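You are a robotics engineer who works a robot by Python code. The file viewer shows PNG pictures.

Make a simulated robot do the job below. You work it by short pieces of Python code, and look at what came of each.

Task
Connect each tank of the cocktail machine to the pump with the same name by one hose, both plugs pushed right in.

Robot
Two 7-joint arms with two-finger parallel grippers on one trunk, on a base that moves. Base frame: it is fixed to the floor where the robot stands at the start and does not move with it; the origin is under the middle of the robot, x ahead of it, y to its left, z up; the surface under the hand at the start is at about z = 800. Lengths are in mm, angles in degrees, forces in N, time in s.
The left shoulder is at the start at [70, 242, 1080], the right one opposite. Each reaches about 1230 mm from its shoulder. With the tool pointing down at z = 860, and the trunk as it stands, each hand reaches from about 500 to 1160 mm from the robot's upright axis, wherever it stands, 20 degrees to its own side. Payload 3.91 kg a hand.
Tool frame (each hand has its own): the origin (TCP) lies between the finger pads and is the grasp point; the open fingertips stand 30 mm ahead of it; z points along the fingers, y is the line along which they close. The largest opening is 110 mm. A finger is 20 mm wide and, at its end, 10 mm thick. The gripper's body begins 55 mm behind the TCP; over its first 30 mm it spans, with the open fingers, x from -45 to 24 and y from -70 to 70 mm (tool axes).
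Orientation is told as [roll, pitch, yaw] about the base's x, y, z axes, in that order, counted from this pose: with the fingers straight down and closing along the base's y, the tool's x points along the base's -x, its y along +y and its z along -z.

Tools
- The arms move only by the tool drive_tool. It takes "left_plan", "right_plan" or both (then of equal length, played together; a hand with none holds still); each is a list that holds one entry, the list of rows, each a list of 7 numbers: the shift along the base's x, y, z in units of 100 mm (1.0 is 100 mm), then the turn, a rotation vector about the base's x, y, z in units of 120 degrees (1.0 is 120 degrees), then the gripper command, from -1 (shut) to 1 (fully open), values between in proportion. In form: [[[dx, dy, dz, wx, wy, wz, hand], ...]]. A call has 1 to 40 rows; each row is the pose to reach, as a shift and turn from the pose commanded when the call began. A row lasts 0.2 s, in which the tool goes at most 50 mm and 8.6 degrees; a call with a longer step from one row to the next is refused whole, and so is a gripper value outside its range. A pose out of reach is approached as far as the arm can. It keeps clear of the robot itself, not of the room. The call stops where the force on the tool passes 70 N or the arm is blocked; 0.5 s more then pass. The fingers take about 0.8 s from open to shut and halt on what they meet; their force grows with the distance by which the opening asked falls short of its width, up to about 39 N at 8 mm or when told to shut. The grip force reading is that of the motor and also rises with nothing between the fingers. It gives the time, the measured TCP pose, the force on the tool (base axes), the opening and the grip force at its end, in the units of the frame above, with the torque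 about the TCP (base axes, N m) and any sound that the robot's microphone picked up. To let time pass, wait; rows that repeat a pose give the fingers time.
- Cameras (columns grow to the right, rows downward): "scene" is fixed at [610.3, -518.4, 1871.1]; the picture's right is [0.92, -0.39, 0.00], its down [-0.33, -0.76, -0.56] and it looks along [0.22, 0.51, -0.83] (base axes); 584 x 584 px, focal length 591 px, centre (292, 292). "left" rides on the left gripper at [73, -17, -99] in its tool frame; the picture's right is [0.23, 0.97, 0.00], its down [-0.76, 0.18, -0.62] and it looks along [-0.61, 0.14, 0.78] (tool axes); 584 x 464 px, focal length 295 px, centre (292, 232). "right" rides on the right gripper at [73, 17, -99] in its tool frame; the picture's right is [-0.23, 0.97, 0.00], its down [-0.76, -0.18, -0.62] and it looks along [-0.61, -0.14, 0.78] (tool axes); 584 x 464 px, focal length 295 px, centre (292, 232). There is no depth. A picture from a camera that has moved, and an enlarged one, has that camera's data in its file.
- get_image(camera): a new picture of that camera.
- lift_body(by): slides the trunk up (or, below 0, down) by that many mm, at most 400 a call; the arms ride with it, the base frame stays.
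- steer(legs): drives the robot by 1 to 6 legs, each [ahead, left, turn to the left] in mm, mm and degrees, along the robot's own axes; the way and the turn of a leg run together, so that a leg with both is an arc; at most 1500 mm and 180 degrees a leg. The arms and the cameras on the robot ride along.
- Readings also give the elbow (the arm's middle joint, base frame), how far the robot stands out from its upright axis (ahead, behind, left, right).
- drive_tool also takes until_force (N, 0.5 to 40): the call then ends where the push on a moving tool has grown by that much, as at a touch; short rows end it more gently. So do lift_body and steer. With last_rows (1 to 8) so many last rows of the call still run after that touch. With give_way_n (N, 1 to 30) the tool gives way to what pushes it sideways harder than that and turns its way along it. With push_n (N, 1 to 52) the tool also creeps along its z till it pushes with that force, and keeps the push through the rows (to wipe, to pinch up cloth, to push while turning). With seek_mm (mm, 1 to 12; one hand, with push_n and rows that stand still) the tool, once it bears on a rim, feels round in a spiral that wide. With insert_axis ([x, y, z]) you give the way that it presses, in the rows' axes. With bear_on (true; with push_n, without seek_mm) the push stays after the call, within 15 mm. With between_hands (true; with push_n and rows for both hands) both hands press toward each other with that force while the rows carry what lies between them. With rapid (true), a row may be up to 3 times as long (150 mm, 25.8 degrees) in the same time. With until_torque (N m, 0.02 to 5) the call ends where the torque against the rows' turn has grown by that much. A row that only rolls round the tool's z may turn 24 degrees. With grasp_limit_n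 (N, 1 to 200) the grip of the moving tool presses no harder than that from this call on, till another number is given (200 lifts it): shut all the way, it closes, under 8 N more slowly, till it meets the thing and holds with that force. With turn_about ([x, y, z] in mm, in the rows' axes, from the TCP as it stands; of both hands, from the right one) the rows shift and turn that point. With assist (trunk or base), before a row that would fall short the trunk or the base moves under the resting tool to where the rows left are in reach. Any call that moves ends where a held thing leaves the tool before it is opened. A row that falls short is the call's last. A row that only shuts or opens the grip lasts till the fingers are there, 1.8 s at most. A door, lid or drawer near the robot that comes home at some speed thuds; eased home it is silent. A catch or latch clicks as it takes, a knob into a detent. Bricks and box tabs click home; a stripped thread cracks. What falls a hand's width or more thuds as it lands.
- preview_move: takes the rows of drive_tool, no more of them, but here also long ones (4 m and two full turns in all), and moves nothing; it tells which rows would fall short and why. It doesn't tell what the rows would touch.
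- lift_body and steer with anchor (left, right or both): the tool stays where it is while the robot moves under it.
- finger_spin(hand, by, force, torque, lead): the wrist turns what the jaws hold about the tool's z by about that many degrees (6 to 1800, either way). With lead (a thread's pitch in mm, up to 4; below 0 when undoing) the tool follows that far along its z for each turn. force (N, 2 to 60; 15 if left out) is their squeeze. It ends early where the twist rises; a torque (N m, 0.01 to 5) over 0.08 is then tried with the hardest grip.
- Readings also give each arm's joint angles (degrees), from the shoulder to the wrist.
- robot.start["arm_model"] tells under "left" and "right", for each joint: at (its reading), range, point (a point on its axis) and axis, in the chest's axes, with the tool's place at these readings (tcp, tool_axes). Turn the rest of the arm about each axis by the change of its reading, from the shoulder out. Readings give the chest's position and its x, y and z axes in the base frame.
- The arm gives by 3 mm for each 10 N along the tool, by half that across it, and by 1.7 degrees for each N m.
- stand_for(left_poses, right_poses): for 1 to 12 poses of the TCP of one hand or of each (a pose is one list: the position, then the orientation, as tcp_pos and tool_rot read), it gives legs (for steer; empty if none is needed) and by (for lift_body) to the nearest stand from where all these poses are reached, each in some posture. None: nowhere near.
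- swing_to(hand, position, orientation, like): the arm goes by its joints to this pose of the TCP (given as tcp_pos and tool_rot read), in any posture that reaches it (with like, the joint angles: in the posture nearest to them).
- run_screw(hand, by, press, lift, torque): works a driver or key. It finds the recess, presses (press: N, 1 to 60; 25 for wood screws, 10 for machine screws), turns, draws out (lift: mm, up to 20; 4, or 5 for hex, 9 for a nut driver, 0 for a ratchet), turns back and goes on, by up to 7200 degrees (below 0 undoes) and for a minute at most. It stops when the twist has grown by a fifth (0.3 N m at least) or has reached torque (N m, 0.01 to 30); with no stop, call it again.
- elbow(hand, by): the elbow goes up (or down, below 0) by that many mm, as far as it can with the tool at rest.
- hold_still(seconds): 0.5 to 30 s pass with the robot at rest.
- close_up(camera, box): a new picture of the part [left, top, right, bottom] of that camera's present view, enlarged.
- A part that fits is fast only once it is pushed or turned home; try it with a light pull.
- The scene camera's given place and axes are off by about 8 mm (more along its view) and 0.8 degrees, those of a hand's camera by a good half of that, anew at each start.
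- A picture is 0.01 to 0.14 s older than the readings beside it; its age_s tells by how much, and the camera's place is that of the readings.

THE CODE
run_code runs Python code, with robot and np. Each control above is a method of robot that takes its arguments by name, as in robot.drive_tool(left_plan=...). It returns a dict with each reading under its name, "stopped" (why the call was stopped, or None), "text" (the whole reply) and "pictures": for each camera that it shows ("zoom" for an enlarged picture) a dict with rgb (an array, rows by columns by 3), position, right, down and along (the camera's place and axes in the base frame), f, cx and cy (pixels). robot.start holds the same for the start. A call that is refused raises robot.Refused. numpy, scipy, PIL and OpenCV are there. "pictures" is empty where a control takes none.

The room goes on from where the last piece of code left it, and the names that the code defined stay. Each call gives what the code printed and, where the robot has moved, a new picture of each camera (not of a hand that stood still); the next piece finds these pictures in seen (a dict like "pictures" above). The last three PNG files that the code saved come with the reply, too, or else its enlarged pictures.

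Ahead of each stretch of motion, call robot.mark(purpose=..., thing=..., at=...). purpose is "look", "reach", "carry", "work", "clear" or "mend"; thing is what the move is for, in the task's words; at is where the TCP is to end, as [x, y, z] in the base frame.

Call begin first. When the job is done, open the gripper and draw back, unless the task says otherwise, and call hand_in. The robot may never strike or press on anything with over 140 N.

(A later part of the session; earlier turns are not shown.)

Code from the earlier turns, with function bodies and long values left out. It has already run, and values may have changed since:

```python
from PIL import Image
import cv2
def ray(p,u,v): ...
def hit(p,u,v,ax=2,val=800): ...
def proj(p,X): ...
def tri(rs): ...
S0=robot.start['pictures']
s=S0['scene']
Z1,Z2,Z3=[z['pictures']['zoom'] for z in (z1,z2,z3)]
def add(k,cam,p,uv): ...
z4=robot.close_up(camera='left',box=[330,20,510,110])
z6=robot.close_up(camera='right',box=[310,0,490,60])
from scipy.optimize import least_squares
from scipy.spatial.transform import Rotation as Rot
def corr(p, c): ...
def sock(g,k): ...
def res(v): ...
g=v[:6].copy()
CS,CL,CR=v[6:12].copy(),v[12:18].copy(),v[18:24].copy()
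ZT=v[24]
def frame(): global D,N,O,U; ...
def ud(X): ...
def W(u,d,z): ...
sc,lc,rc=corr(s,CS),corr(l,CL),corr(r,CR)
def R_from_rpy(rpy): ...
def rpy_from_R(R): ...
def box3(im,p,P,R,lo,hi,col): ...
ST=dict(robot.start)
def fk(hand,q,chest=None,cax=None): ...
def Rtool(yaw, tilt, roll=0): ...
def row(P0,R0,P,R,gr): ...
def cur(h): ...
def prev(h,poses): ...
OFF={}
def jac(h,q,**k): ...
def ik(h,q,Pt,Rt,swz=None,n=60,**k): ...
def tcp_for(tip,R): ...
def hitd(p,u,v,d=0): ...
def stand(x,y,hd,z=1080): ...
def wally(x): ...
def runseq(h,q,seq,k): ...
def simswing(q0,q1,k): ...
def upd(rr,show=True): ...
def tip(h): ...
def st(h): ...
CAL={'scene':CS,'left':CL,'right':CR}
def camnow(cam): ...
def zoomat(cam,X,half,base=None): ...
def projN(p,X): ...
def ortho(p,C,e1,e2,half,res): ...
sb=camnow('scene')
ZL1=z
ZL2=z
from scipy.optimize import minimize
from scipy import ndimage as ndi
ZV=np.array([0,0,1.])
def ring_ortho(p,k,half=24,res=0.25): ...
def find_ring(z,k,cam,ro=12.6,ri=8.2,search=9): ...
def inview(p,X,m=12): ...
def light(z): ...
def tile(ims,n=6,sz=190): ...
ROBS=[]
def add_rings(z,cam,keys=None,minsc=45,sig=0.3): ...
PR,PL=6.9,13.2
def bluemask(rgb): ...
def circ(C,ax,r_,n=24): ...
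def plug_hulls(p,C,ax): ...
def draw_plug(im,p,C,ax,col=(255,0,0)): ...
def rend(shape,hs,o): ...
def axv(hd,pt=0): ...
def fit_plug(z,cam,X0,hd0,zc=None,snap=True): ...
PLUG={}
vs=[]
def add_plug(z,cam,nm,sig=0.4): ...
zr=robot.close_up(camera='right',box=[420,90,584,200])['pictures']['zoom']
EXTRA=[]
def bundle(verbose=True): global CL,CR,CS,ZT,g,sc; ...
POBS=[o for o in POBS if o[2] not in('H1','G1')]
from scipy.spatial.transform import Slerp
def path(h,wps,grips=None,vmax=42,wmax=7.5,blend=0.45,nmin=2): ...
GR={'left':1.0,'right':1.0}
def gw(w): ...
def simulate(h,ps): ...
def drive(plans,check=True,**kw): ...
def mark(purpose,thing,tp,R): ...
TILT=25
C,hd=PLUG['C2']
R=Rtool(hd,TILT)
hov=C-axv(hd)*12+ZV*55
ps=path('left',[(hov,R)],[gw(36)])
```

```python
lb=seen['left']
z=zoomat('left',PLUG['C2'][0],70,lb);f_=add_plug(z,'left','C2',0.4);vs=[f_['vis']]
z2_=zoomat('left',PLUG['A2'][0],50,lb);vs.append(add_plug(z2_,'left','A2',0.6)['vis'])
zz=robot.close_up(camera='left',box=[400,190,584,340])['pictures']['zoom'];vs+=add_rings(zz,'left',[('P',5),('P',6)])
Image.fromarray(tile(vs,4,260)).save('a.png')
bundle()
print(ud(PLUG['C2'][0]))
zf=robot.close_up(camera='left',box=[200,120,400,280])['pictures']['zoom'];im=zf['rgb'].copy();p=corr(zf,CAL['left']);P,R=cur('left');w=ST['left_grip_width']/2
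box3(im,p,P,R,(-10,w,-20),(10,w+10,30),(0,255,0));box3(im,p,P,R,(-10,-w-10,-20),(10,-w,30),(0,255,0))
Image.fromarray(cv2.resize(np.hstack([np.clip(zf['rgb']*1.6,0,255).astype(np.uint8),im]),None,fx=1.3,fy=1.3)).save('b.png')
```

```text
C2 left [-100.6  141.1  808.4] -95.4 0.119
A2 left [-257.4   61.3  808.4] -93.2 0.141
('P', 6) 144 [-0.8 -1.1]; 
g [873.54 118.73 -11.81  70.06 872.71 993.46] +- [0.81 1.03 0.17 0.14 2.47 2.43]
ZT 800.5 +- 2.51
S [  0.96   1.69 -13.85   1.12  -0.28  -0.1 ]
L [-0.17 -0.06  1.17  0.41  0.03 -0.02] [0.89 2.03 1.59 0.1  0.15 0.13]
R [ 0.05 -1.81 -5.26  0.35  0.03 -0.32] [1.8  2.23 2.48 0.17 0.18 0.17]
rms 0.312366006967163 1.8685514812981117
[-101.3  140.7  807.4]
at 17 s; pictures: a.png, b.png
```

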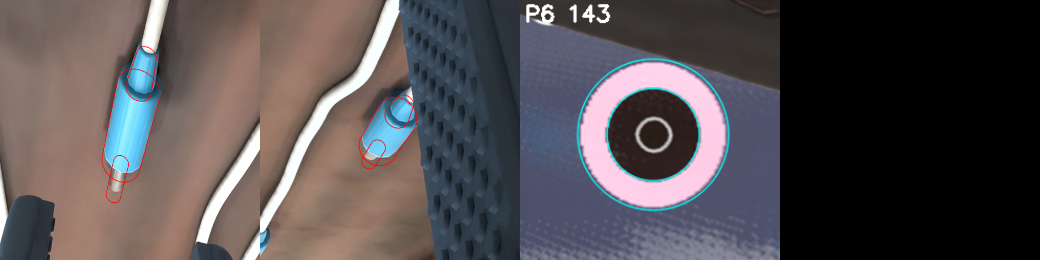

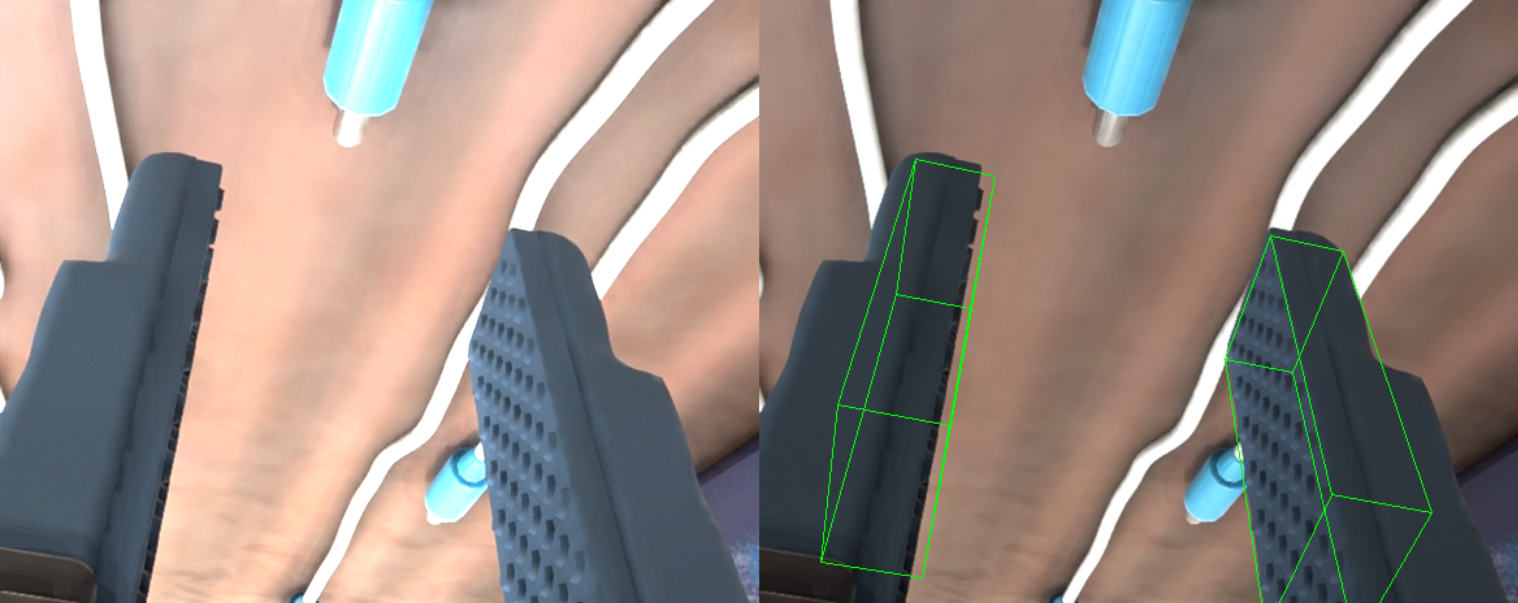

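```python
C,hd=PLUG['C2'];hd=-95.6;R=Rtool(hd,TILT);a=axv(hd)
tg=C-2*a;tg[2]=ZT+5.2
mark('reach','hose for WHISKY',tg,R)
rr=drive({'left':path('left',[(tg+ZV*9,R)],[gw(32)])})
ps=[(tcp_for(tg+ZV*dz,R),R,gw(32)) for dz in np.arange(7,-6,-1.5)]
rr=drive({'left':ps},until_force=3)
print(rr['text'])
```

```text
t 17.9 stopped: None
{"left joints allow a turn about the tool's z of": [110.0, -230.0]}
left tip(u,d,z) [-97.7 141.8 815.4] rot [0.2, -24.9, -95.4] F [0.0, 0.6, 0.2] w 32.0 gf 0.1 q [102.7, 70.3, -111.8, 117.9, 109.3, -63.3, -55.1] elbow [350.2, 474.7, 1113.7]
t 20.4 stopped: stopped in row 9 (left hand): the force on the tool changed by as much as was asked; the commanded pose now lies on the row's line, as far along as the tool got
{"left joints allow a turn about the tool's z of": [110.0, -230.0], 'stopped in row 9 (left hand)': "the force on the tool changed by as much as was asked; the commanded pose now lies on the row's line, as far along as the tool got"}
left tip(u,d,z) [-100.9  139.7  804.5] rot [0.1, -25.1, -96.0] F [0.4, 0.3, -0.2] w 32.0 gf 0.1 q [103.1, 69.5, -113.5, 117.5, 109.4, -62.1, -55.9] elbow [358.8, 472.8, 1113.0]
t: 20.4
left_tcp_pos: [717.4, 61.2, 831.7]
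left_tool_rot: [0.1, -25.1, -96.0]
left_contact_force: [0.4, 0.3, -0.2]
left_wrist_torque: [0.0, -0.01, -0.01]
left_grip_width: 32.0
left_grasp_force: 0.1
left_joint angles: [103.1, 69.5, -113.5, 117.5, 109.4, -62.1, -55.9]
left_elbow: [358.8, 472.8, 1113.0]
right_tcp_pos: [848.8, -629.3, 1290.1]
right_tool_rot: [0.1, 0.1, 0.0]
right_contact_force: [0.1, -0.1, 0.2]
right_wrist_torque: [0.01, 0.01, 0.01]
right_grip_width: 109.9
right_grasp_force: 0.1
right_joint angles: [118.1, 49.3, -86.6, 85.1, -72.7, 115.4, -139.7]
right_elbow: [474.9, -890.9, 1263.2]
left joints allow a turn about the tool's z of: [110.0, -230.0]
trunk travel left (down, up): [-525.0, 415.0]
robot x, y, heading: [65.9, -262.3, 0.0]
stands out: [847.0, 270.0, 829.0, 713.0]
chest position: [78.7, -263.3, 1079.1]
chest axes: [[1.0, 0.0005, -0.0087], [-0.0005, 1.0, -0.0007], [0.0087, 0.0007, 1.0]]
stopped in row 9 (left hand): the force on the tool changed by as much as was asked; the commanded pose now lies on the row's line, as far along as the tool got
at 20 s; pictures: scene, left
```

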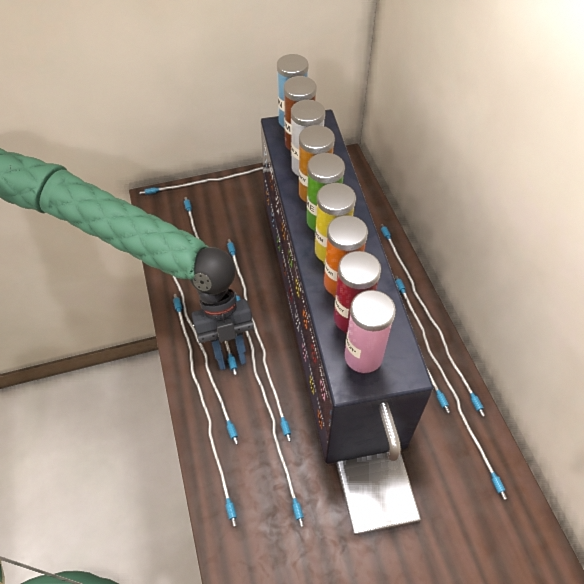

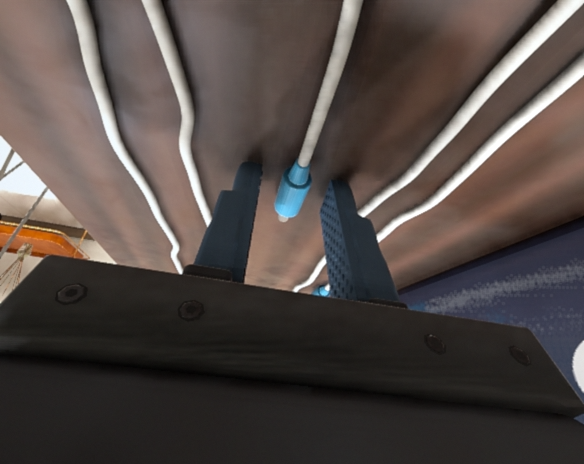

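```python
EXTRA.append(lambda g_,C_,zt:[(zt-800.1)/0.5])
z=zoomat('left',PLUG['C2'][0],60,seen['left']);f_=add_plug(z,'left','C2',0.5);bundle();print(ud(PLUG['C2'][0]))
im0=z['rgb'].copy();draw_plug(im0,corr(z,CAL['left']),PLUG['C2'][0],axv(-95.6))
P,R=cur('left');a=axv(-95.6);P2=P+ZV*0.7-a*1.0
mark('reach','hose for WHISKY',P2+R[:,2]*30,R)
rr=drive({'left':[(P2,R,GR['left']),(P2,R,-1),(P2,R,-1)]})
z=zoomat('left',PLUG['C2'][0],60);im=z['rgb'].copy();draw_plug(im,corr(z,CAL['left']),PLUG['C2'][0],axv(-95.6))
Image.fromarray(np.hstack([im0,im])).save('a.png')
```

```text
C2 left [-110.8  138.   807.4] -93.6 0.481
g [872.66 118.6  -11.82  69.88 871.92 992.21] +- [0.93 0.98 0.18 0.19 0.69 0.9 ]
ZT 800.19 +- 0.51
S [-0.09  3.12 -9.96  1.15 -0.27 -0.1 ]
L [-0.27 -2.43  2.32  0.34  0.02 -0.01] [0.8  1.57 1.   0.1  0.15 0.13]
R [ 0.57 -3.7  -3.65  0.37  0.11 -0.31] [1.81 2.35 2.1  0.17 0.18 0.17]
rms 0.8531981047242062 9.841962068960163
[-101.2  140.1  807.1]
t 21.2 stopped: None
{'left_mean force': [0.38, -0.08, 0.03], 'right_mean force': [-0.31, -0.09, 0.1], "left joints allow a turn about the tool's z of": [110.0, -230.0]}
left tip(u,d,z) [-100.8  138.6  805.1] rot [0.1, -25.1, -96.0] F [-0.8, -0.3, 0.5] w 11.9 gf 39.1 q [103.1, 69.6, -113.5, 117.5, 109.5, -62.2, -56.0] elbow [356.9, 474.2, 1117.2]
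at 21 s; pictures: scene, left, a.png
```

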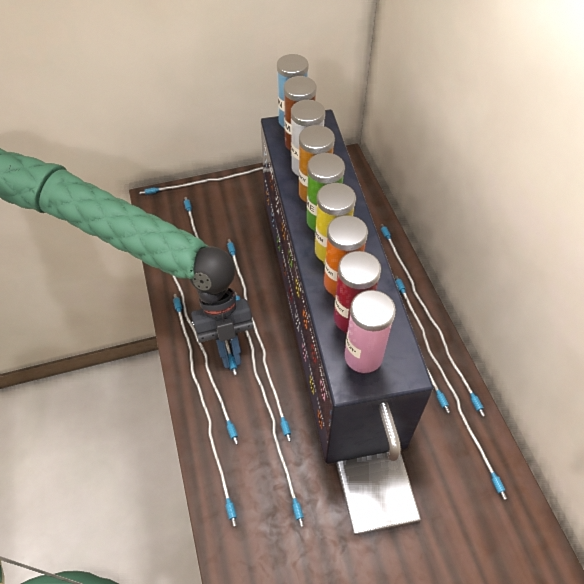

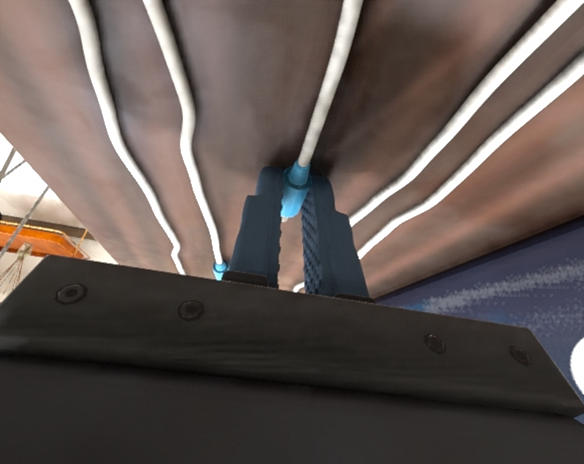

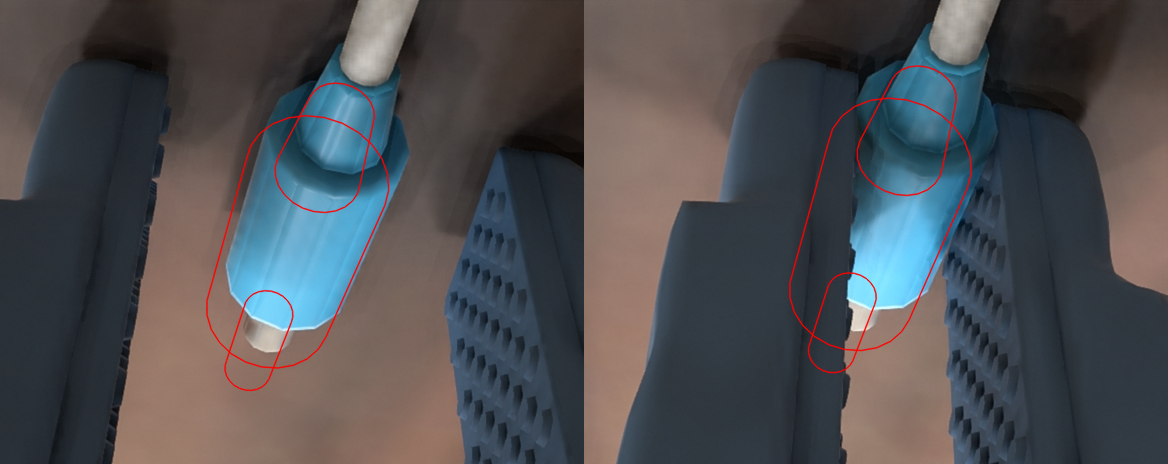

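```python
bad=POBS.pop();zpre=dict(bad[1]);zpre['rgb']=im0
def bluemask(rgb):
    hsv=cv2.cvtColor(rgb,cv2.COLOR_RGB2HSV).astype(float);f=rgb.astype(float)
    h_=(hsv[...,0]>90)&(hsv[...,0]<103.5)
    return h_&(((f[...,2]-f[...,0]>45)&(f[...,1]-f[...,0]>30)&(f[...,2]>105))|((hsv[...,1]>150)&(f[...,2]>45)&(hsv[...,0]<101.5)))
bundle()
red=(im0[...,0].astype(int)-im0[...,1]>40)|(cv2.dilate(((im0[...,0].astype(int)-im0[...,1]>70)).astype(np.uint8),np.ones((3,3)))>0)
zpre['rgb']=cv2.inpaint(im0,red.astype(np.uint8),3,cv2.INPAINT_TELEA)
f_=fit_plug(zpre,'left',*PLUG['C2']);print(ud(f_['C']),f_['hd'],f_['cost'])
imA=zpre['rgb'].copy();draw_plug(imA,corr(zpre,CAL['left']),f_['C'],axv(f_['hd']));draw_plug(imA,corr(zpre,CAL['left']),PLUG['C2'][0],axv(-95.6),(0,255,0))
zheld=z
zs=zoomat('scene',PLUG['C2'][0],48);imB=zs['rgb'].copy();draw_plug(imB,corr(zs,CS),PLUG['C2'][0],axv(-95.6),(0,255,0));P,R=cur('left');w=6.9
box3(imB,corr(zs,CS),P,R,(-10,w,-20),(10,w+10,30),(255,255,0))
Image.fromarray(np.hstack([imA,(bluemask(zpre['rgb'])[...,None]*np.array([255,255,255])).astype(np.uint8),imB[60:524]])).save('a.png')
```

```text
g [873.47 118.66 -11.8   70.06 872.34 993.1 ] +- [0.68 0.95 0.17 0.14 0.67 0.76]
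ZT 800.12 +- 0.49
S [  0.95   1.91 -13.67   1.12  -0.28  -0.1 ]
L [-0.22 -0.35  1.39  0.41  0.03 -0.02] [0.84 0.87 0.78 0.1  0.15 0.13]
R [-0.02 -2.   -5.04  0.35  0.03 -0.32] [1.75 1.88 2.03 0.17 0.18 0.17]
rms 0.31054135152719997 1.8639707431163965
[-99.1 139.7 807. ] -95.03839127960754 0.1327415875018216
at 21 s; pictures: a.png
```

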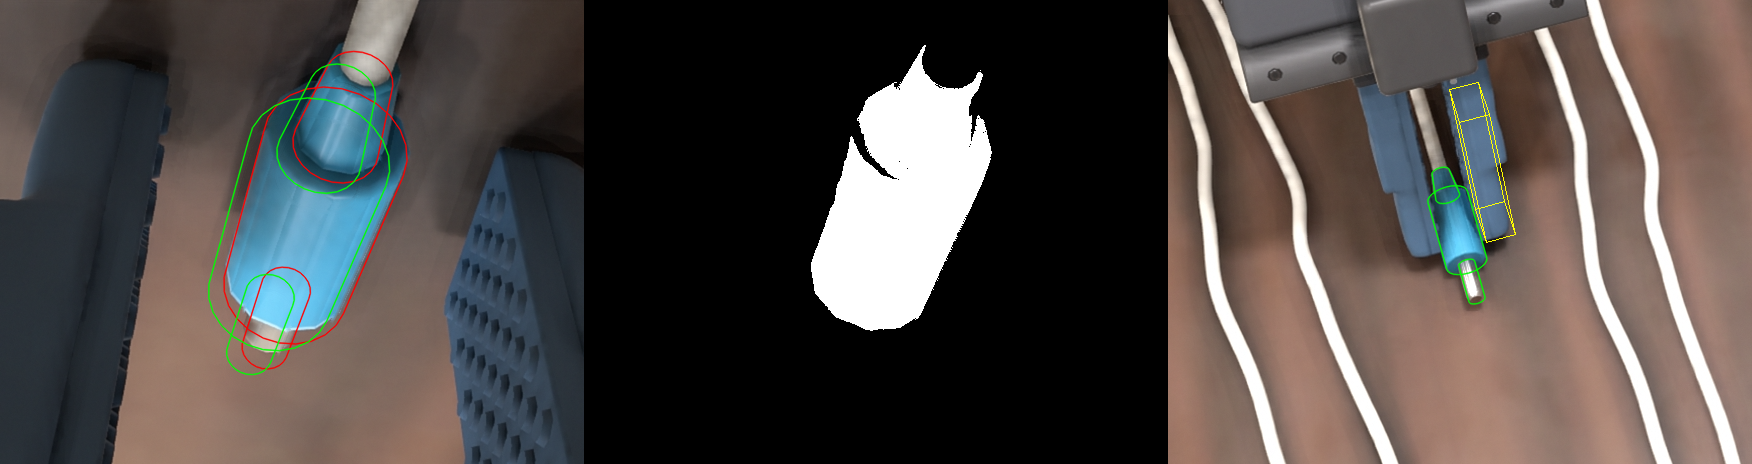

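```python
YAW=lambda: float(g[2])
HELD={}
def set_held(h,C,hd):
    P,R=cur(h);a=R@np.array([0,0,1.]);a[2]=0;a/=np.linalg.norm(a)
    c=R.T@(C-P);c[1]=0
    HELD[h]=dict(c=c,ax=R.T@a);print('held',HELD[h], 'ahead of tip',round(float((C-tip(h))@a),1),'above',round(C[2]-tip(h)[2],1))
set_held('left',np.r_[PLUG['C2'][0][:2],806.7]+axv(-95.6)*-1.0,-95.6)
def plug_now(h):
    P,R=cur(h);return P+R@HELD[h]['c'],R@HELD[h]['ax']
def ins_pose(h,k,gap,du=0,dz=0):
    """tip,R for the plug's front face 'gap' mm off the wall at socket k"""
    ax=HELD[h]['ax'];tl=np.degrees(np.arctan2(ax[2],-ax[0]))
    R=Rtool(YAW(),tl);C=sock(g,k)+D*(gap+PL)+U*du+ZV*dz
    return C-R@HELD[h]['c']+R[:,2]*30,R
t0=tip('left');Ri=Rtool(YAW(),TILT)
wps=[(W(-70,150,900),Rtool(-88,TILT)),(W(200,175,960),Rtool(-40,TILT)),(W(350,160,930),Rtool(-18,TILT)),(W(295,105,885),Ri)]
ps=path('left',wps,vmax=36);simulate('left',ps)
mark('carry','hose to WHISKY pump',*ins_pose('left',('P',0),18));rr=drive({'left':ps})
```

```text
held {'c': array([ 0. ,  0. , 28.3]), 'ax': array([-0.9,  0. ,  0.4])} ahead of tip -0.8 above 1.6
left sim: rows 18 err 0.2 elbow [ 235.  513. 1102.] wall gap 182 q [ 111.   83. -113.   95.   92.  -64.   -0.]
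t 25.8 stopped: None
{"left joints allow a turn about the tool's z of": [170.0, -170.0]}
left tip(u,d,z) [296.6 105.1 884.4] rot [-0.1, -25.0, -11.7] F [-0.3, -0.1, 0.6] w 11.9 gf 38.7 q [110.7, 83.2, -111.6, 95.4, 92.2, -63.2, -0.2] elbow [236.2, 510.4, 1102.2]
at 26 s; pictures: scene, left
```

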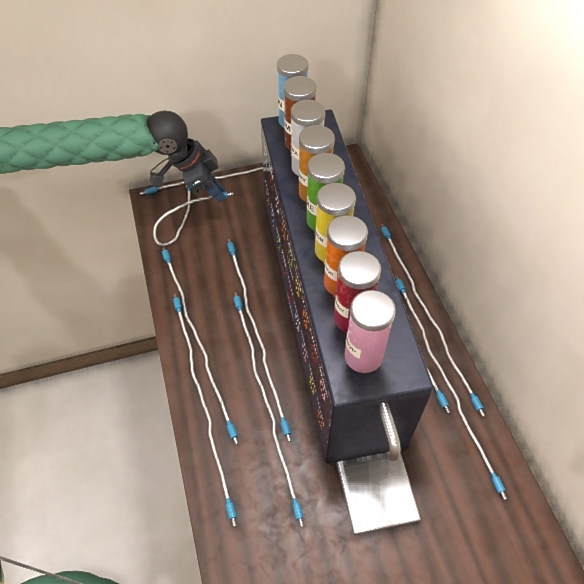

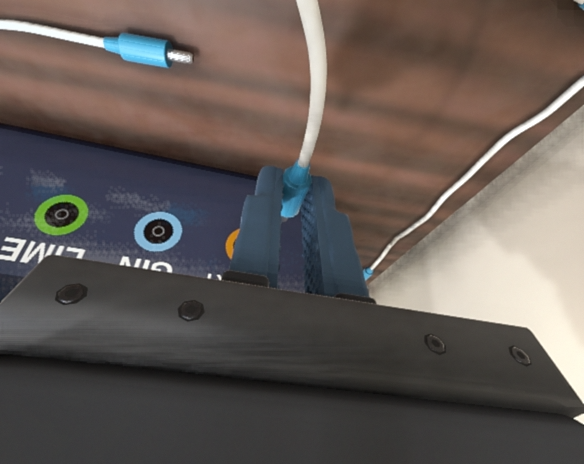

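```python
lb=seen['left']
zz=robot.close_up(camera='left',box=[20,150,220,290])['pictures']['zoom'];vs=add_rings(zz,'left',[('P',1),('P',2)])
vs.append(add_plug(zoomat('left',PLUG['A1'][0],70,lb),'left','A1',0.6)['vis'])
bundle()
tg,R=ins_pose('left',('P',0),19)
rr=drive({'left':path('left',[(tg+D*25,R),(tg,R)],vmax=25)})
def view_ins(h,k,half=50,save='a.png',extra=[]):
    C,ax=plug_now(h);z=zoomat(h,C+ax*18,half);p=corr(z,CAL[h]);im=z['rgb'].copy();draw_plug(im,p,C,ax,(0,255,0))
    X=sock(g,k)
    for r_ in (18,11,3.7): cv2.polylines(im,[(projN(p,circ(X,N,r_,40))*16-8).astype(np.int32)],True,(255,0,255),1,cv2.LINE_AA,4)
    e=C+ax*(PL+14)-X;print('pin tip vs socket: u %.1f d %.1f z %.1f'%(e@U,e@D,e[2]))
    Image.fromarray(np.hstack([z['rgb'],im]+[cv2.resize(i,(464,464)) for i in extra])).save(save);return z
Image.fromarray(tile(vs,3,260)).save('b.png')
zi=view_ins('left',('P',0))
```

```text
('P', 1) 140 [-0.  2.]; ('P', 2) 111 [-0.   2.1]; 
A1 left [201.2 101.6 807. ] 83.6 0.096
g [872.72 118.39 -11.9   69.93 872.69 993.18] +- [0.63 0.88 0.15 0.1  0.63 0.74]
ZT 800.15 +- 0.49
S [ -0.69   2.08 -12.09   1.11  -0.24  -0.04]
L [-0.84 -1.01  1.79  0.44  0.02  0.12] [0.76 0.92 0.56 0.09 0.12 0.11]
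R [ 0.49 -3.3  -5.11  0.36  0.02 -0.3 ] [1.72 1.94 1.98 0.17 0.17 0.16]
rms 0.3771428843020178 1.856652367017037
t 27.3 stopped: None
{"left joints allow a turn about the tool's z of": [170.0, -170.0]}
left tip(u,d,z) [281.3  30.1 869.5] rot [-0.1, -25.0, -11.7] F [0.0, 0.7, 0.4] w 11.9 gf 38.5 q [107.6, 75.2, -112.3, 89.2, 93.8, -59.3, 1.4] elbow [307.7, 492.0, 1120.8]
pin tip vs socket: u 1.8 d 3.6 z -1.7
at 28 s; pictures: scene, left, b.png, a.png
```

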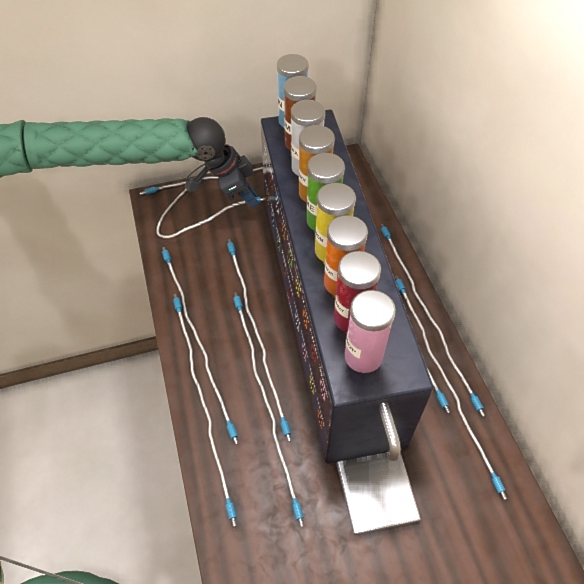

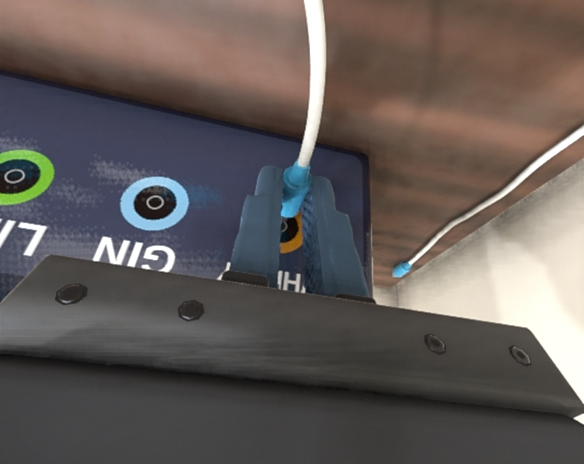

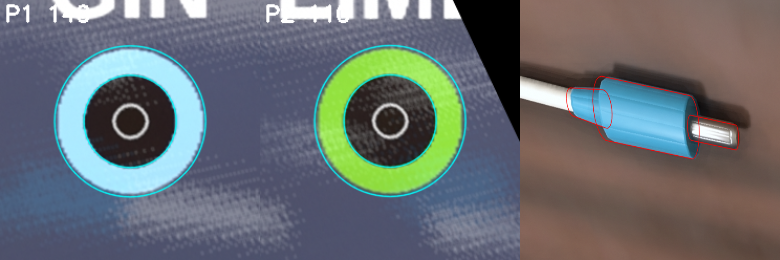

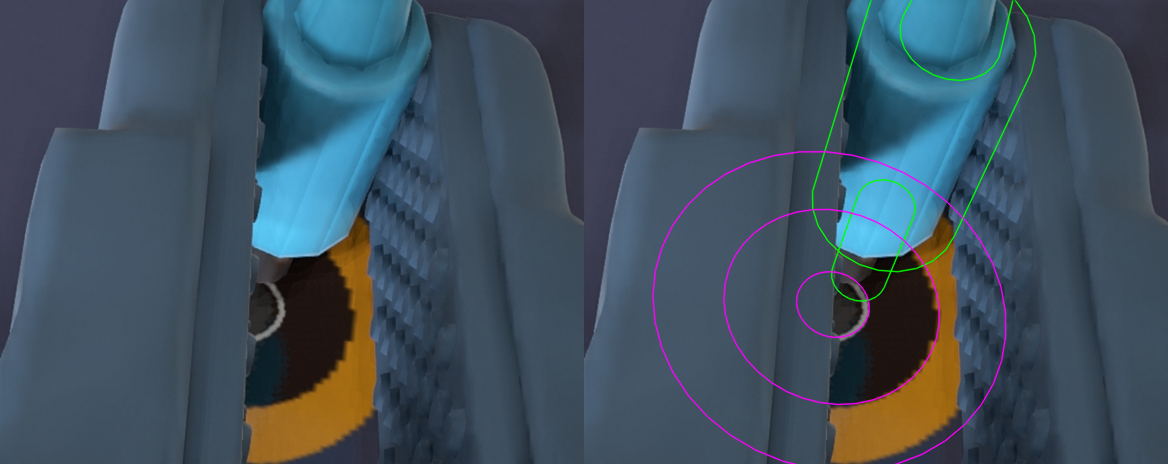

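```python
zz=robot.close_up(camera='left',box=[90,140,230,260])['pictures']['zoom'];vs=add_rings(zz,'left',[('P',1)])
bundle()
REF={'left':dict(z=robot.close_up(camera='left',box=[245,150,345,230])['pictures']['zoom'],pose=cur('left'))}
def mean_F(h): return np.array(ST.get(h+'_mean force',ST[h+'_contact_force']))
def fud(F): F=np.array(F);return np.array([F@U,F@D,F[2]])
def err_ins(h,k):
    C,ax=plug_now(h);e=C+ax*PL-sock(g,k);return np.array([e@U,e@D,e[2]])
print('front face vs socket',err_ins('left',('P',0)))
tg,R=ins_pose('left',('P',0),17.5,du=1.0,dz=1.0)
ps=[(tcp_for(tg,R),R,-1)]*2+[(tcp_for(tg+N*x,R),R,-1) for x in np.arange(2,22,2.0)]
mark('work','plug into WHISKY pump',tg+N*17.5,R)
rr=drive({'left':ps},until_force=5)
print(err_ins('left',('P',0)),fud(ST['left_contact_force']),ST['left_wrist_torque'])
zi=view_ins('left',('P',0))
```

```text
('P', 1) 140 [-0.4  0.2]; 
g [872.64 118.23 -11.93  69.91 872.71 993.18] +- [0.62 0.84 0.14 0.1  0.63 0.74]
ZT 800.15 +- 0.49
S [ -1.04   2.11 -11.91   1.11  -0.22  -0.02]
L [-0.8  -1.03  1.9   0.45 -0.01  0.13] [0.76 0.87 0.52 0.09 0.11 0.11]
R [ 0.51 -3.49 -5.13  0.37  0.   -0.29] [1.72 1.91 1.98 0.17 0.17 0.16]
rms 0.37295857272741584 1.8482803841825468
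front face vs socket [ 2.  17.7 -1.6]
t 30.0 stopped: stopped in row 9 (left hand): the force on the tool changed by as much as was asked; the commanded pose now lies on the row's line, as far along as the tool got
{"left joints allow a turn about the tool's z of": [170.0, -170.0], 'stopped in row 9 (left hand)': "the force on the tool changed by as much as was asked; the commanded pose now lies on the row's line, as far along as the tool got"}
left tip(u,d,z) [280.3  21.1 873. ] rot [0.3, -24.9, -11.6] F [2.8, 2.8, -0.2] w 11.9 gf 39.1 q [107.2, 74.2, -111.8, 88.4, 93.4, -59.5, 2.0] elbow [316.2, 488.8, 1119.7]
[0.8 8.7 1.8] [ 3.3 -2.2 -0.2] [0.06, -0.06, 0.14]
pin tip vs socket: u 0.9 d -5.3 z 1.8
at 30 s; pictures: scene, left, a.png
```

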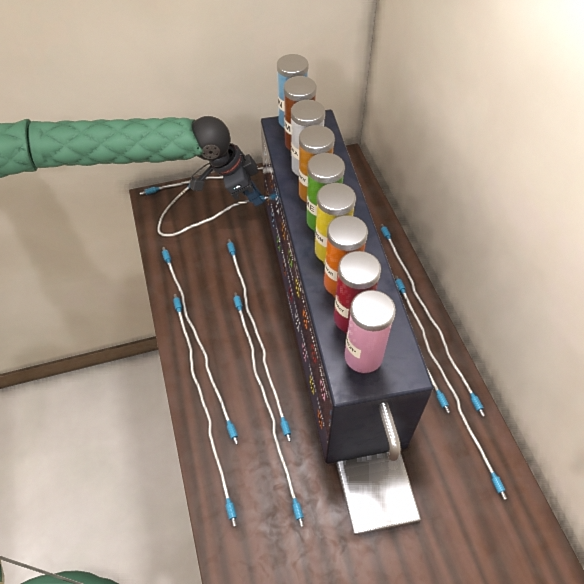

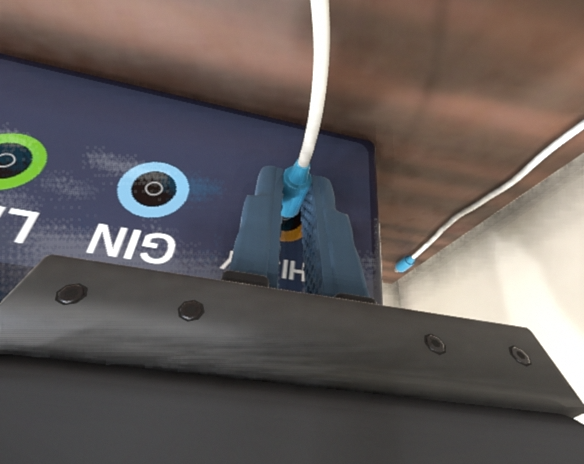

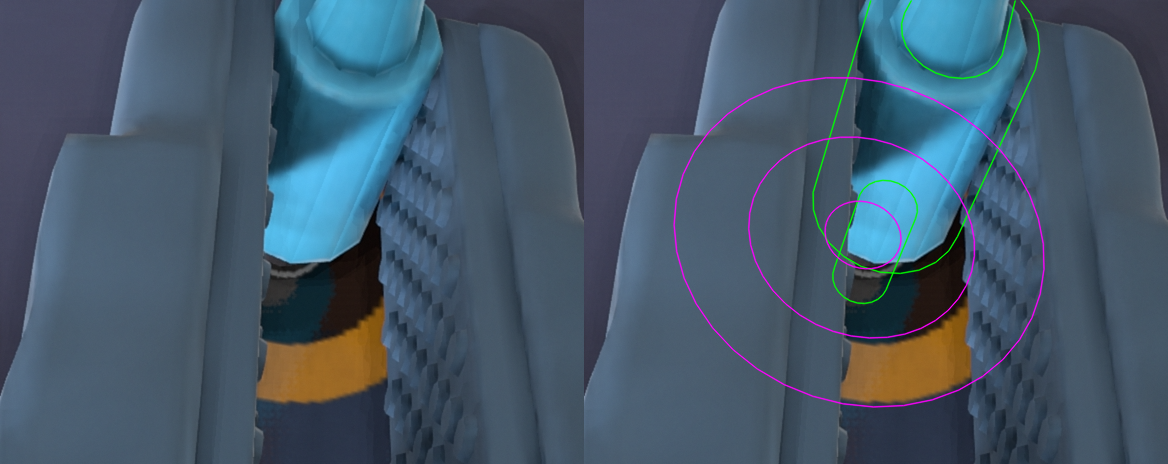

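```python
P,R=cur('left')
ps=[(P+U*0.5+N*x,R,-1) for x in np.arange(1.5,18,1.5)]
rr=drive({'left':ps},until_force=20)
print(err_ins('left',('P',0)),fud(ST['left_contact_force']),ST['left_wrist_torque'])
zi=view_ins('left',('P',0))
zs=zoomat('scene',sock(g,('P',0)),48);Image.fromarray(zs['rgb']).save('b.png')
```

```text
t 32.9 stopped: stopped in row 11 (left hand): the force on the tool changed by as much as was asked; the commanded pose now lies on the row's line, as far along as the tool got
{"left joints allow a turn about the tool's z of": [170.0, -170.0], 'heard': 'snap', 'stopped in row 11 (left hand)': "the force on the tool changed by as much as was asked; the commanded pose now lies on the row's line, as far along as the tool got"}
left tip(u,d,z) [280.2  12.4 872.4] rot [0.0, -24.6, -11.7] F [-6.0, 4.2, 0.6] w 11.9 gf 39.7 q [106.4, 73.1, -111.1, 87.0, 94.2, -59.9, 1.4] elbow [326.7, 486.0, 1123.5]
[ 0.7 -0.1  1.2] [2.9 6.7 0.6] [0.11, 0.16, 0.07]
pin tip vs socket: u 0.8 d -14.1 z 1.1
at 33 s; pictures: scene, left, a.png, b.png
```

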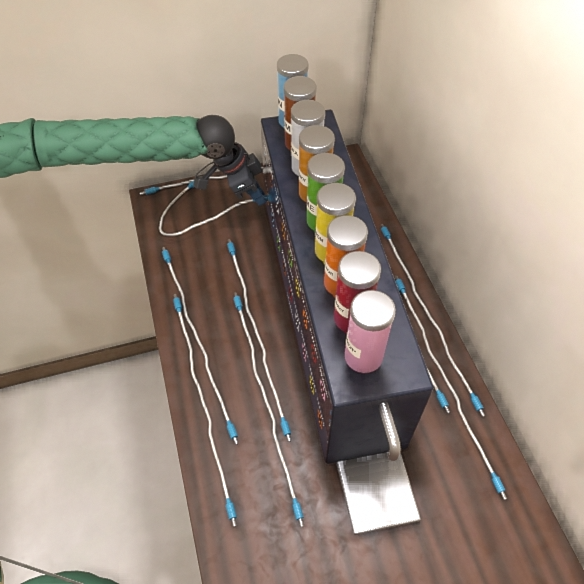

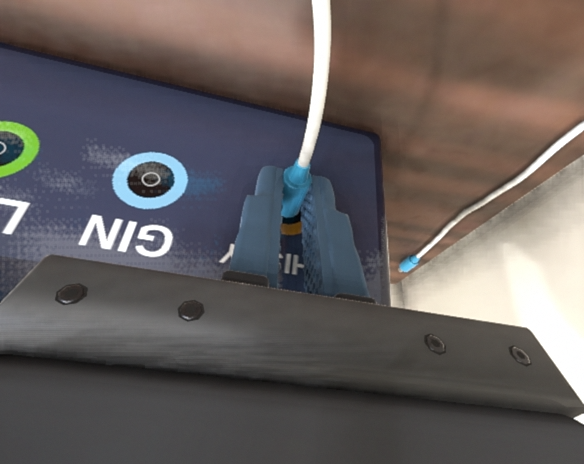

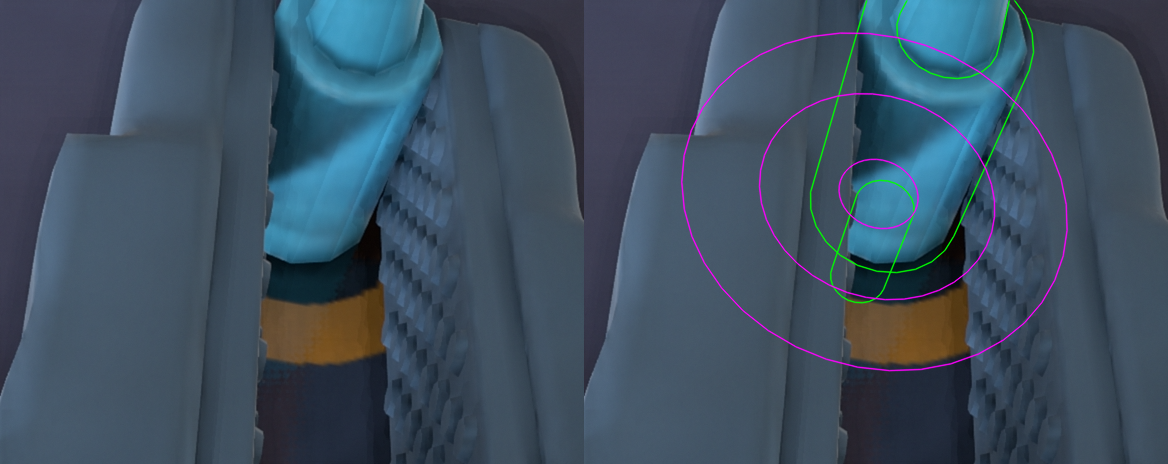

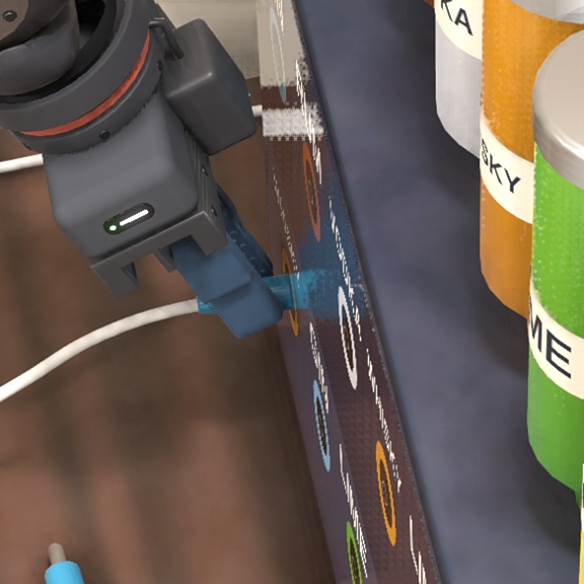

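```python
DU={'left':1.2,'right':0};DZ={'left':1.2,'right':0}
def tug(h,k,dist=2.2):
    P,R=cur(h);f0=fud(ST[h+'_contact_force'])[1];dist=1.0+0.2*max(f0,0)
    rr=drive({h:[(P+D*dist,R,-1)]*3},check=False)
    F=fud(mean_F(h));e=err_ins(h,k);print('tug: force',F,'gap',e);return F,e
F,e=tug('left',('P',0))
```

```text
t 33.5 stopped: None
{'left_mean force': [2.97, 4.06, -1.56], 'right_mean force': [-0.37, -0.22, 0.29], "left joints allow a turn about the tool's z of": [170.0, -170.0]}
left tip(u,d,z) [280.2  12.4 872.3] rot [0.6, -25.1, -12.0] F [2.3, 4.7, -1.8] w 11.9 gf 39.2 q [106.5, 73.4, -111.1, 87.6, 93.4, -59.4, 1.6] elbow [323.0, 485.7, 1121.1]
tug: force [ 4.6 -2.1 -1.6] gap [ 0.7 -0.   1.2]
at 34 s; pictures: scene
```

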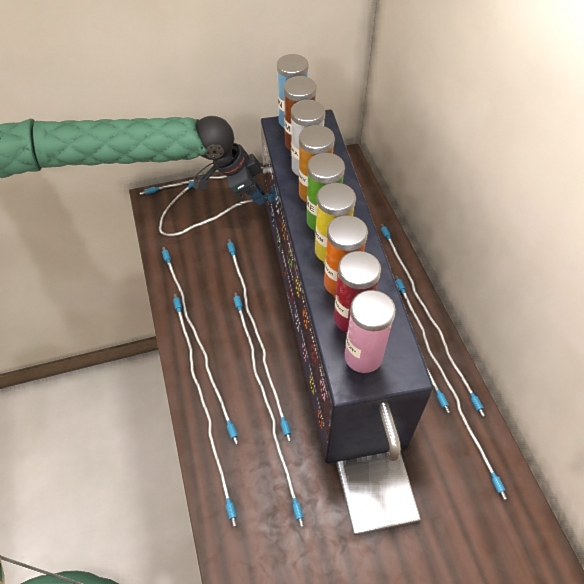

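```python
import itertools
def boxpts(lo,hi,step=12):
    axs=[np.linspace(l_,h_,max(2,int((h_-l_)/step)+1)) for l_,h_ in zip(lo,hi)]
    return np.array([p_ for p_ in itertools.product(*axs) if any(p_[i] in(axs[i][0],axs[i][-1]) for i in range(3))])
def cylpts(r_,z0,z1): return np.array([(r_*np.cos(t),r_*np.sin(t),z_) for t in np.linspace(0,6.28,16,endpoint=False) for z_ in np.linspace(z0,z1,5)])
def handpts(h,w):
    cy=-17 if h=='left' else 17
    return dict(body=np.vstack([boxpts((-24,-52,-108),(24,52,-55)),boxpts((-46,-20,-112),(-24,20,-70)),cylpts(41,-150,-105),cylpts(48,-235,-150)]),
      cam=boxpts((60,cy-18,-135),(105,cy+18,-88)),
      fing=np.vstack([boxpts((-10,w/2,-55),(10,w/2+16,5),8),boxpts((-10,-w/2-16,-55),(10,-w/2,5),8),boxpts((-10,w/2,5),(10,w/2+10,30),8),boxpts((-10,-w/2-10,5),(10,-w/2,30),8)]))
DONE=[('P',0)]
def sdbox(X,lo,hi):
    q=np.maximum(np.array(lo)-X,X-np.array(hi));return np.linalg.norm(np.maximum(q,0),axis=1)+np.minimum(q.max(1),0)
def clear(h,ps,skip=(),arm=True):
    best={};q=np.array(ST[h+'_joint angles'],float);OFF[h]=cur(h)[0]-fk(h,q)[0];mx=0
    for i,(P,R,gr) in enumerate(ps):
        parts={nm:(P+pts@R.T,0) for nm,pts in handpts(h,max((gr+1)*55,12)).items()}
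        if arm:
            q,jp,ne=ik(h,q,P,R);mx=max(mx,ne);w_=P-R[:,2]*190
            parts['arm']=(jp[3]+np.linspace(0,1,16)[:,None]*(w_-jp[3]),55);parts['elbow']=(jp[3][None],90)
        for nm,(X,rad) in parts.items():
            Y=np.stack([(X-O)@U,(X-O)@D,X[:,2]],1)
            ds={'machine':sdbox(Y,(-342,-156,700),(342,0,1070)),'tanks':sdbox(Y,(-315,-97,1000),(315,-25,1240)),'spout':sdbox(Y,(-425,-90,930),(-340,-65,1020)),
                'table':np.where(X[:,0]>570+0.123*X[:,1]-30,Y[:,2]-800,999),'lwall':(wally(X[:,0])-X[:,1])*0.99,'bwall':1248+0.1*(X[:,1]-544)+10-X[:,0]}
            for k_ in DONE:
                if k_ in skip: continue
                c=ud(sock(g,k_));ds['plug']=np.minimum(ds.get('plug',999),sdbox(Y,(c[0]-7,0,c[2]-7),(c[0]+7,45,c[2]+7)))
            for o_,d_ in ds.items():
                v_=d_.min()-rad
                if v_<best.get((nm,o_),(45,0))[0]: best[(nm,o_)]=(round(float(v_)),i)
    print(h,'rows',len(ps),'ik',round(mx,1),'q',np.round(q),'near:',{'%s/%s'%k_:v_ for k_,v_ in best.items()})
    return best
def release_rows(h,w=30):
    P,R=cur(h);return [(P,R,gw(w))]
def hover_for(nm,dyaw=0,up=55,tilt=TILT):
    C,hd=PLUG[nm];R=Rtool(hd+dyaw,tilt);return C-axv(hd+dyaw)*12+ZV*up,R
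t0=tip('left');P,R0=cur('left')
mark('clear','plug in WHISKY pump',t0-R0[:,2]*45,R0)
drive({'left':release_rows('left')},check=False)
hv,R=hover_for('A1')
ps=path('left',[(t0-R0[:,2]*45+D*10,R0),(W(235,95,910),Rtool(40,TILT)),(hv,R)],[gw(30),gw(32),gw(32)]);clear('left',ps)
mark('reach','hose for GIN',hv,R);rr=drive({'left':ps})
```

```text
t 34.7 stopped: None
{'left_mean force': [0.77, 0.66, -0.41], 'right_mean force': [0.03, -0.12, -0.1], "left joints allow a turn about the tool's z of": [170.0, -170.0]}
left tip(u,d,z) [281.4  13.5 872.3] rot [0.6, -25.0, -11.9] F [-0.8, 0.0, -0.5] w 29.7 gf 0.0 q [106.4, 73.3, -111.0, 87.5, 93.3, -59.5, 1.8] elbow [323.0, 485.7, 1121.1]
left rows 16 ik 0.2 q [ 108.   69. -114.  104.   72.  -94.  118.] near: {'body/machine': (24, 0), 'fing/machine': (14, 0), 'fing/plug': (7, 0), 'arm/machine': (37, 15)}
t 38.4 stopped: None
{"left joints allow a turn about the tool's z of": [290.0, -50.0]}
left tip(u,d,z) [188.6 102.8 863.2] rot [-0.4, -25.1, 83.3] F [0.5, 0.1, 0.7] w 31.1 gf 0.1 q [106.3, 69.5, -111.8, 104.4, 71.1, -93.3, 117.8] elbow [357.0, 471.4, 1135.7]
at 38 s; pictures: scene, left
```

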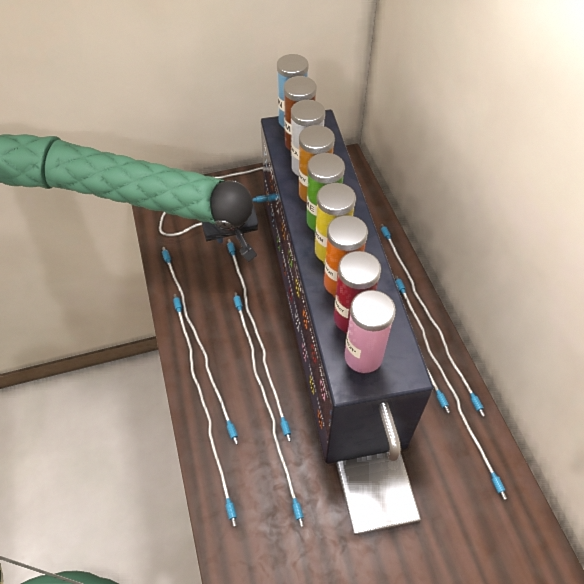

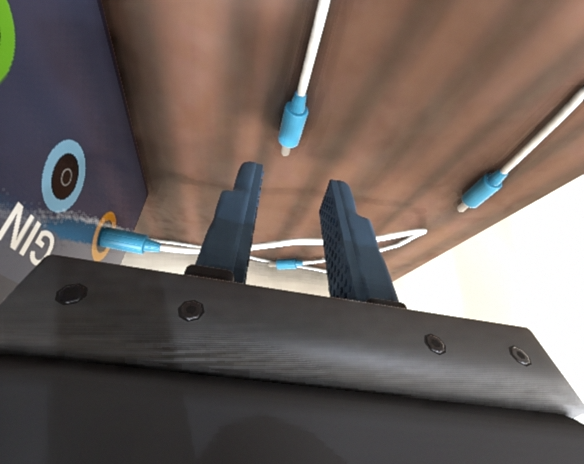

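```python
def measure(h,nm,half=70,upd_=True):
    z=zoomat(h,PLUG[nm][0],half);f_=fit_plug(z,h,*PLUG[nm])
    print(nm,h,'was',ud(PLUG[nm][0]),round(PLUG[nm][1],1),'now',ud(f_['C']),round(f_['hd'],1),'cost',round(f_['cost'],3))
    if upd_: PLUG[nm]=(f_['C'],f_['hd'])
    return f_['vis']
def descend(h,nm,thing,dyaw=0,w=30,tilt=TILT,s0=-1.5,zt=805.2):
    C,hd=PLUG[nm];R=Rtool(hd+dyaw,tilt);a=axv(hd+dyaw);tg=C+s0*a;tg[2]=zt
    mark('reach',thing,tg,R)
    ps=path(h,[(tg+ZV*18,R),(tg+ZV*0.8,R)],[gw(w),gw(w)],vmax=22);clear(h,ps)
    drive({h:ps});print('off',ud(tip(h))-ud(tg))
    return tg,R
def close_on(h,nm,tg,R):
    P=tcp_for(tg,R)
    drive({h:[(P,R,GR[h]),(P,R,-1),(P,R,-1)]},check=False);print('off',ud(tip(h))-ud(tg))
    set_held(h,np.r_[PLUG[nm][0][:2],806.7],0)
def heldpic(h): return robot.close_up(camera=h,box=[245,150,345,230] if h=='left' else [239,150,339,230])['pictures']['zoom']
def cmp_held(h,save='b.png',extra=[]):
    z=heldpic(h);ims=[z['rgb']]
    if h in REF:
        m=bluemask(REF[h]['z']['rgb']).astype(np.uint8);cs,_=cv2.findContours(ndi.binary_closing(m,iterations=3).astype(np.uint8),cv2.RETR_EXTERNAL,cv2.CHAIN_APPROX_NONE)
        im=z['rgb'].copy();cv2.drawContours(im,[max(cs,key=len)],-1,(255,0,0),1)
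    else: im=z['rgb'].copy()
    draw_plug(im,corr(z,CAL[h]),*plug_now(h),(0,255,0));ims.append(im)
    Image.fromarray(np.hstack(ims+[cv2.resize(i,(464,464)) for i in extra])).save(save);return z
v1=measure('left','A1')
tg,R=descend('left','A1','hose for GIN');close_on('left','A1',tg,R)
z=cmp_held('left',extra=[v1])
```

```text
A1 left was [201.6 102.3 807. ] 83.4 now [202.8  99.6 807. ] 83.6 cost 0.152
left rows 5 ik 0.2 q [ 103.   69. -114.  102.   70.  -89.  118.] near: {'body/machine': (40, 4), 'arm/machine': (36, 4), 'fing/table': (2, 4)}
t 39.8 stopped: None
{"left joints allow a turn about the tool's z of": [290.0, -50.0]}
left tip(u,d,z) [201.3 100.6 807.5] rot [-0.3, -25.0, 83.7] F [0.0, -0.1, 0.1] w 30.2 gf 0.0 q [101.5, 69.0, -112.1, 102.3, 68.9, -89.1, 118.6] elbow [363.7, 471.6, 1118.5]
off [0.1 1.1 2.3]
t 40.8 stopped: None
{'left_mean force': [-0.2, -0.15, 0.16], 'right_mean force': [0.15, -0.2, 0.23], "left joints allow a turn about the tool's z of": [290.0, -50.0]}
left tip(u,d,z) [198.5  98.  804.4] rot [0.4, -25.0, 83.4] F [0.4, -0.2, 0.2] w 12.4 gf 38.9 q [103.5, 68.3, -114.8, 101.9, 69.8, -88.6, 118.7] elbow [370.4, 470.2, 1121.6]
off [-2.8 -1.4 -0.8]
held {'c': array([-4.9,  0. , 29.8]), 'ax': array([-0.9,  0. ,  0.4])} ahead of tip 4.4 above 2.3
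at 41 s; pictures: scene, left, b.png
```

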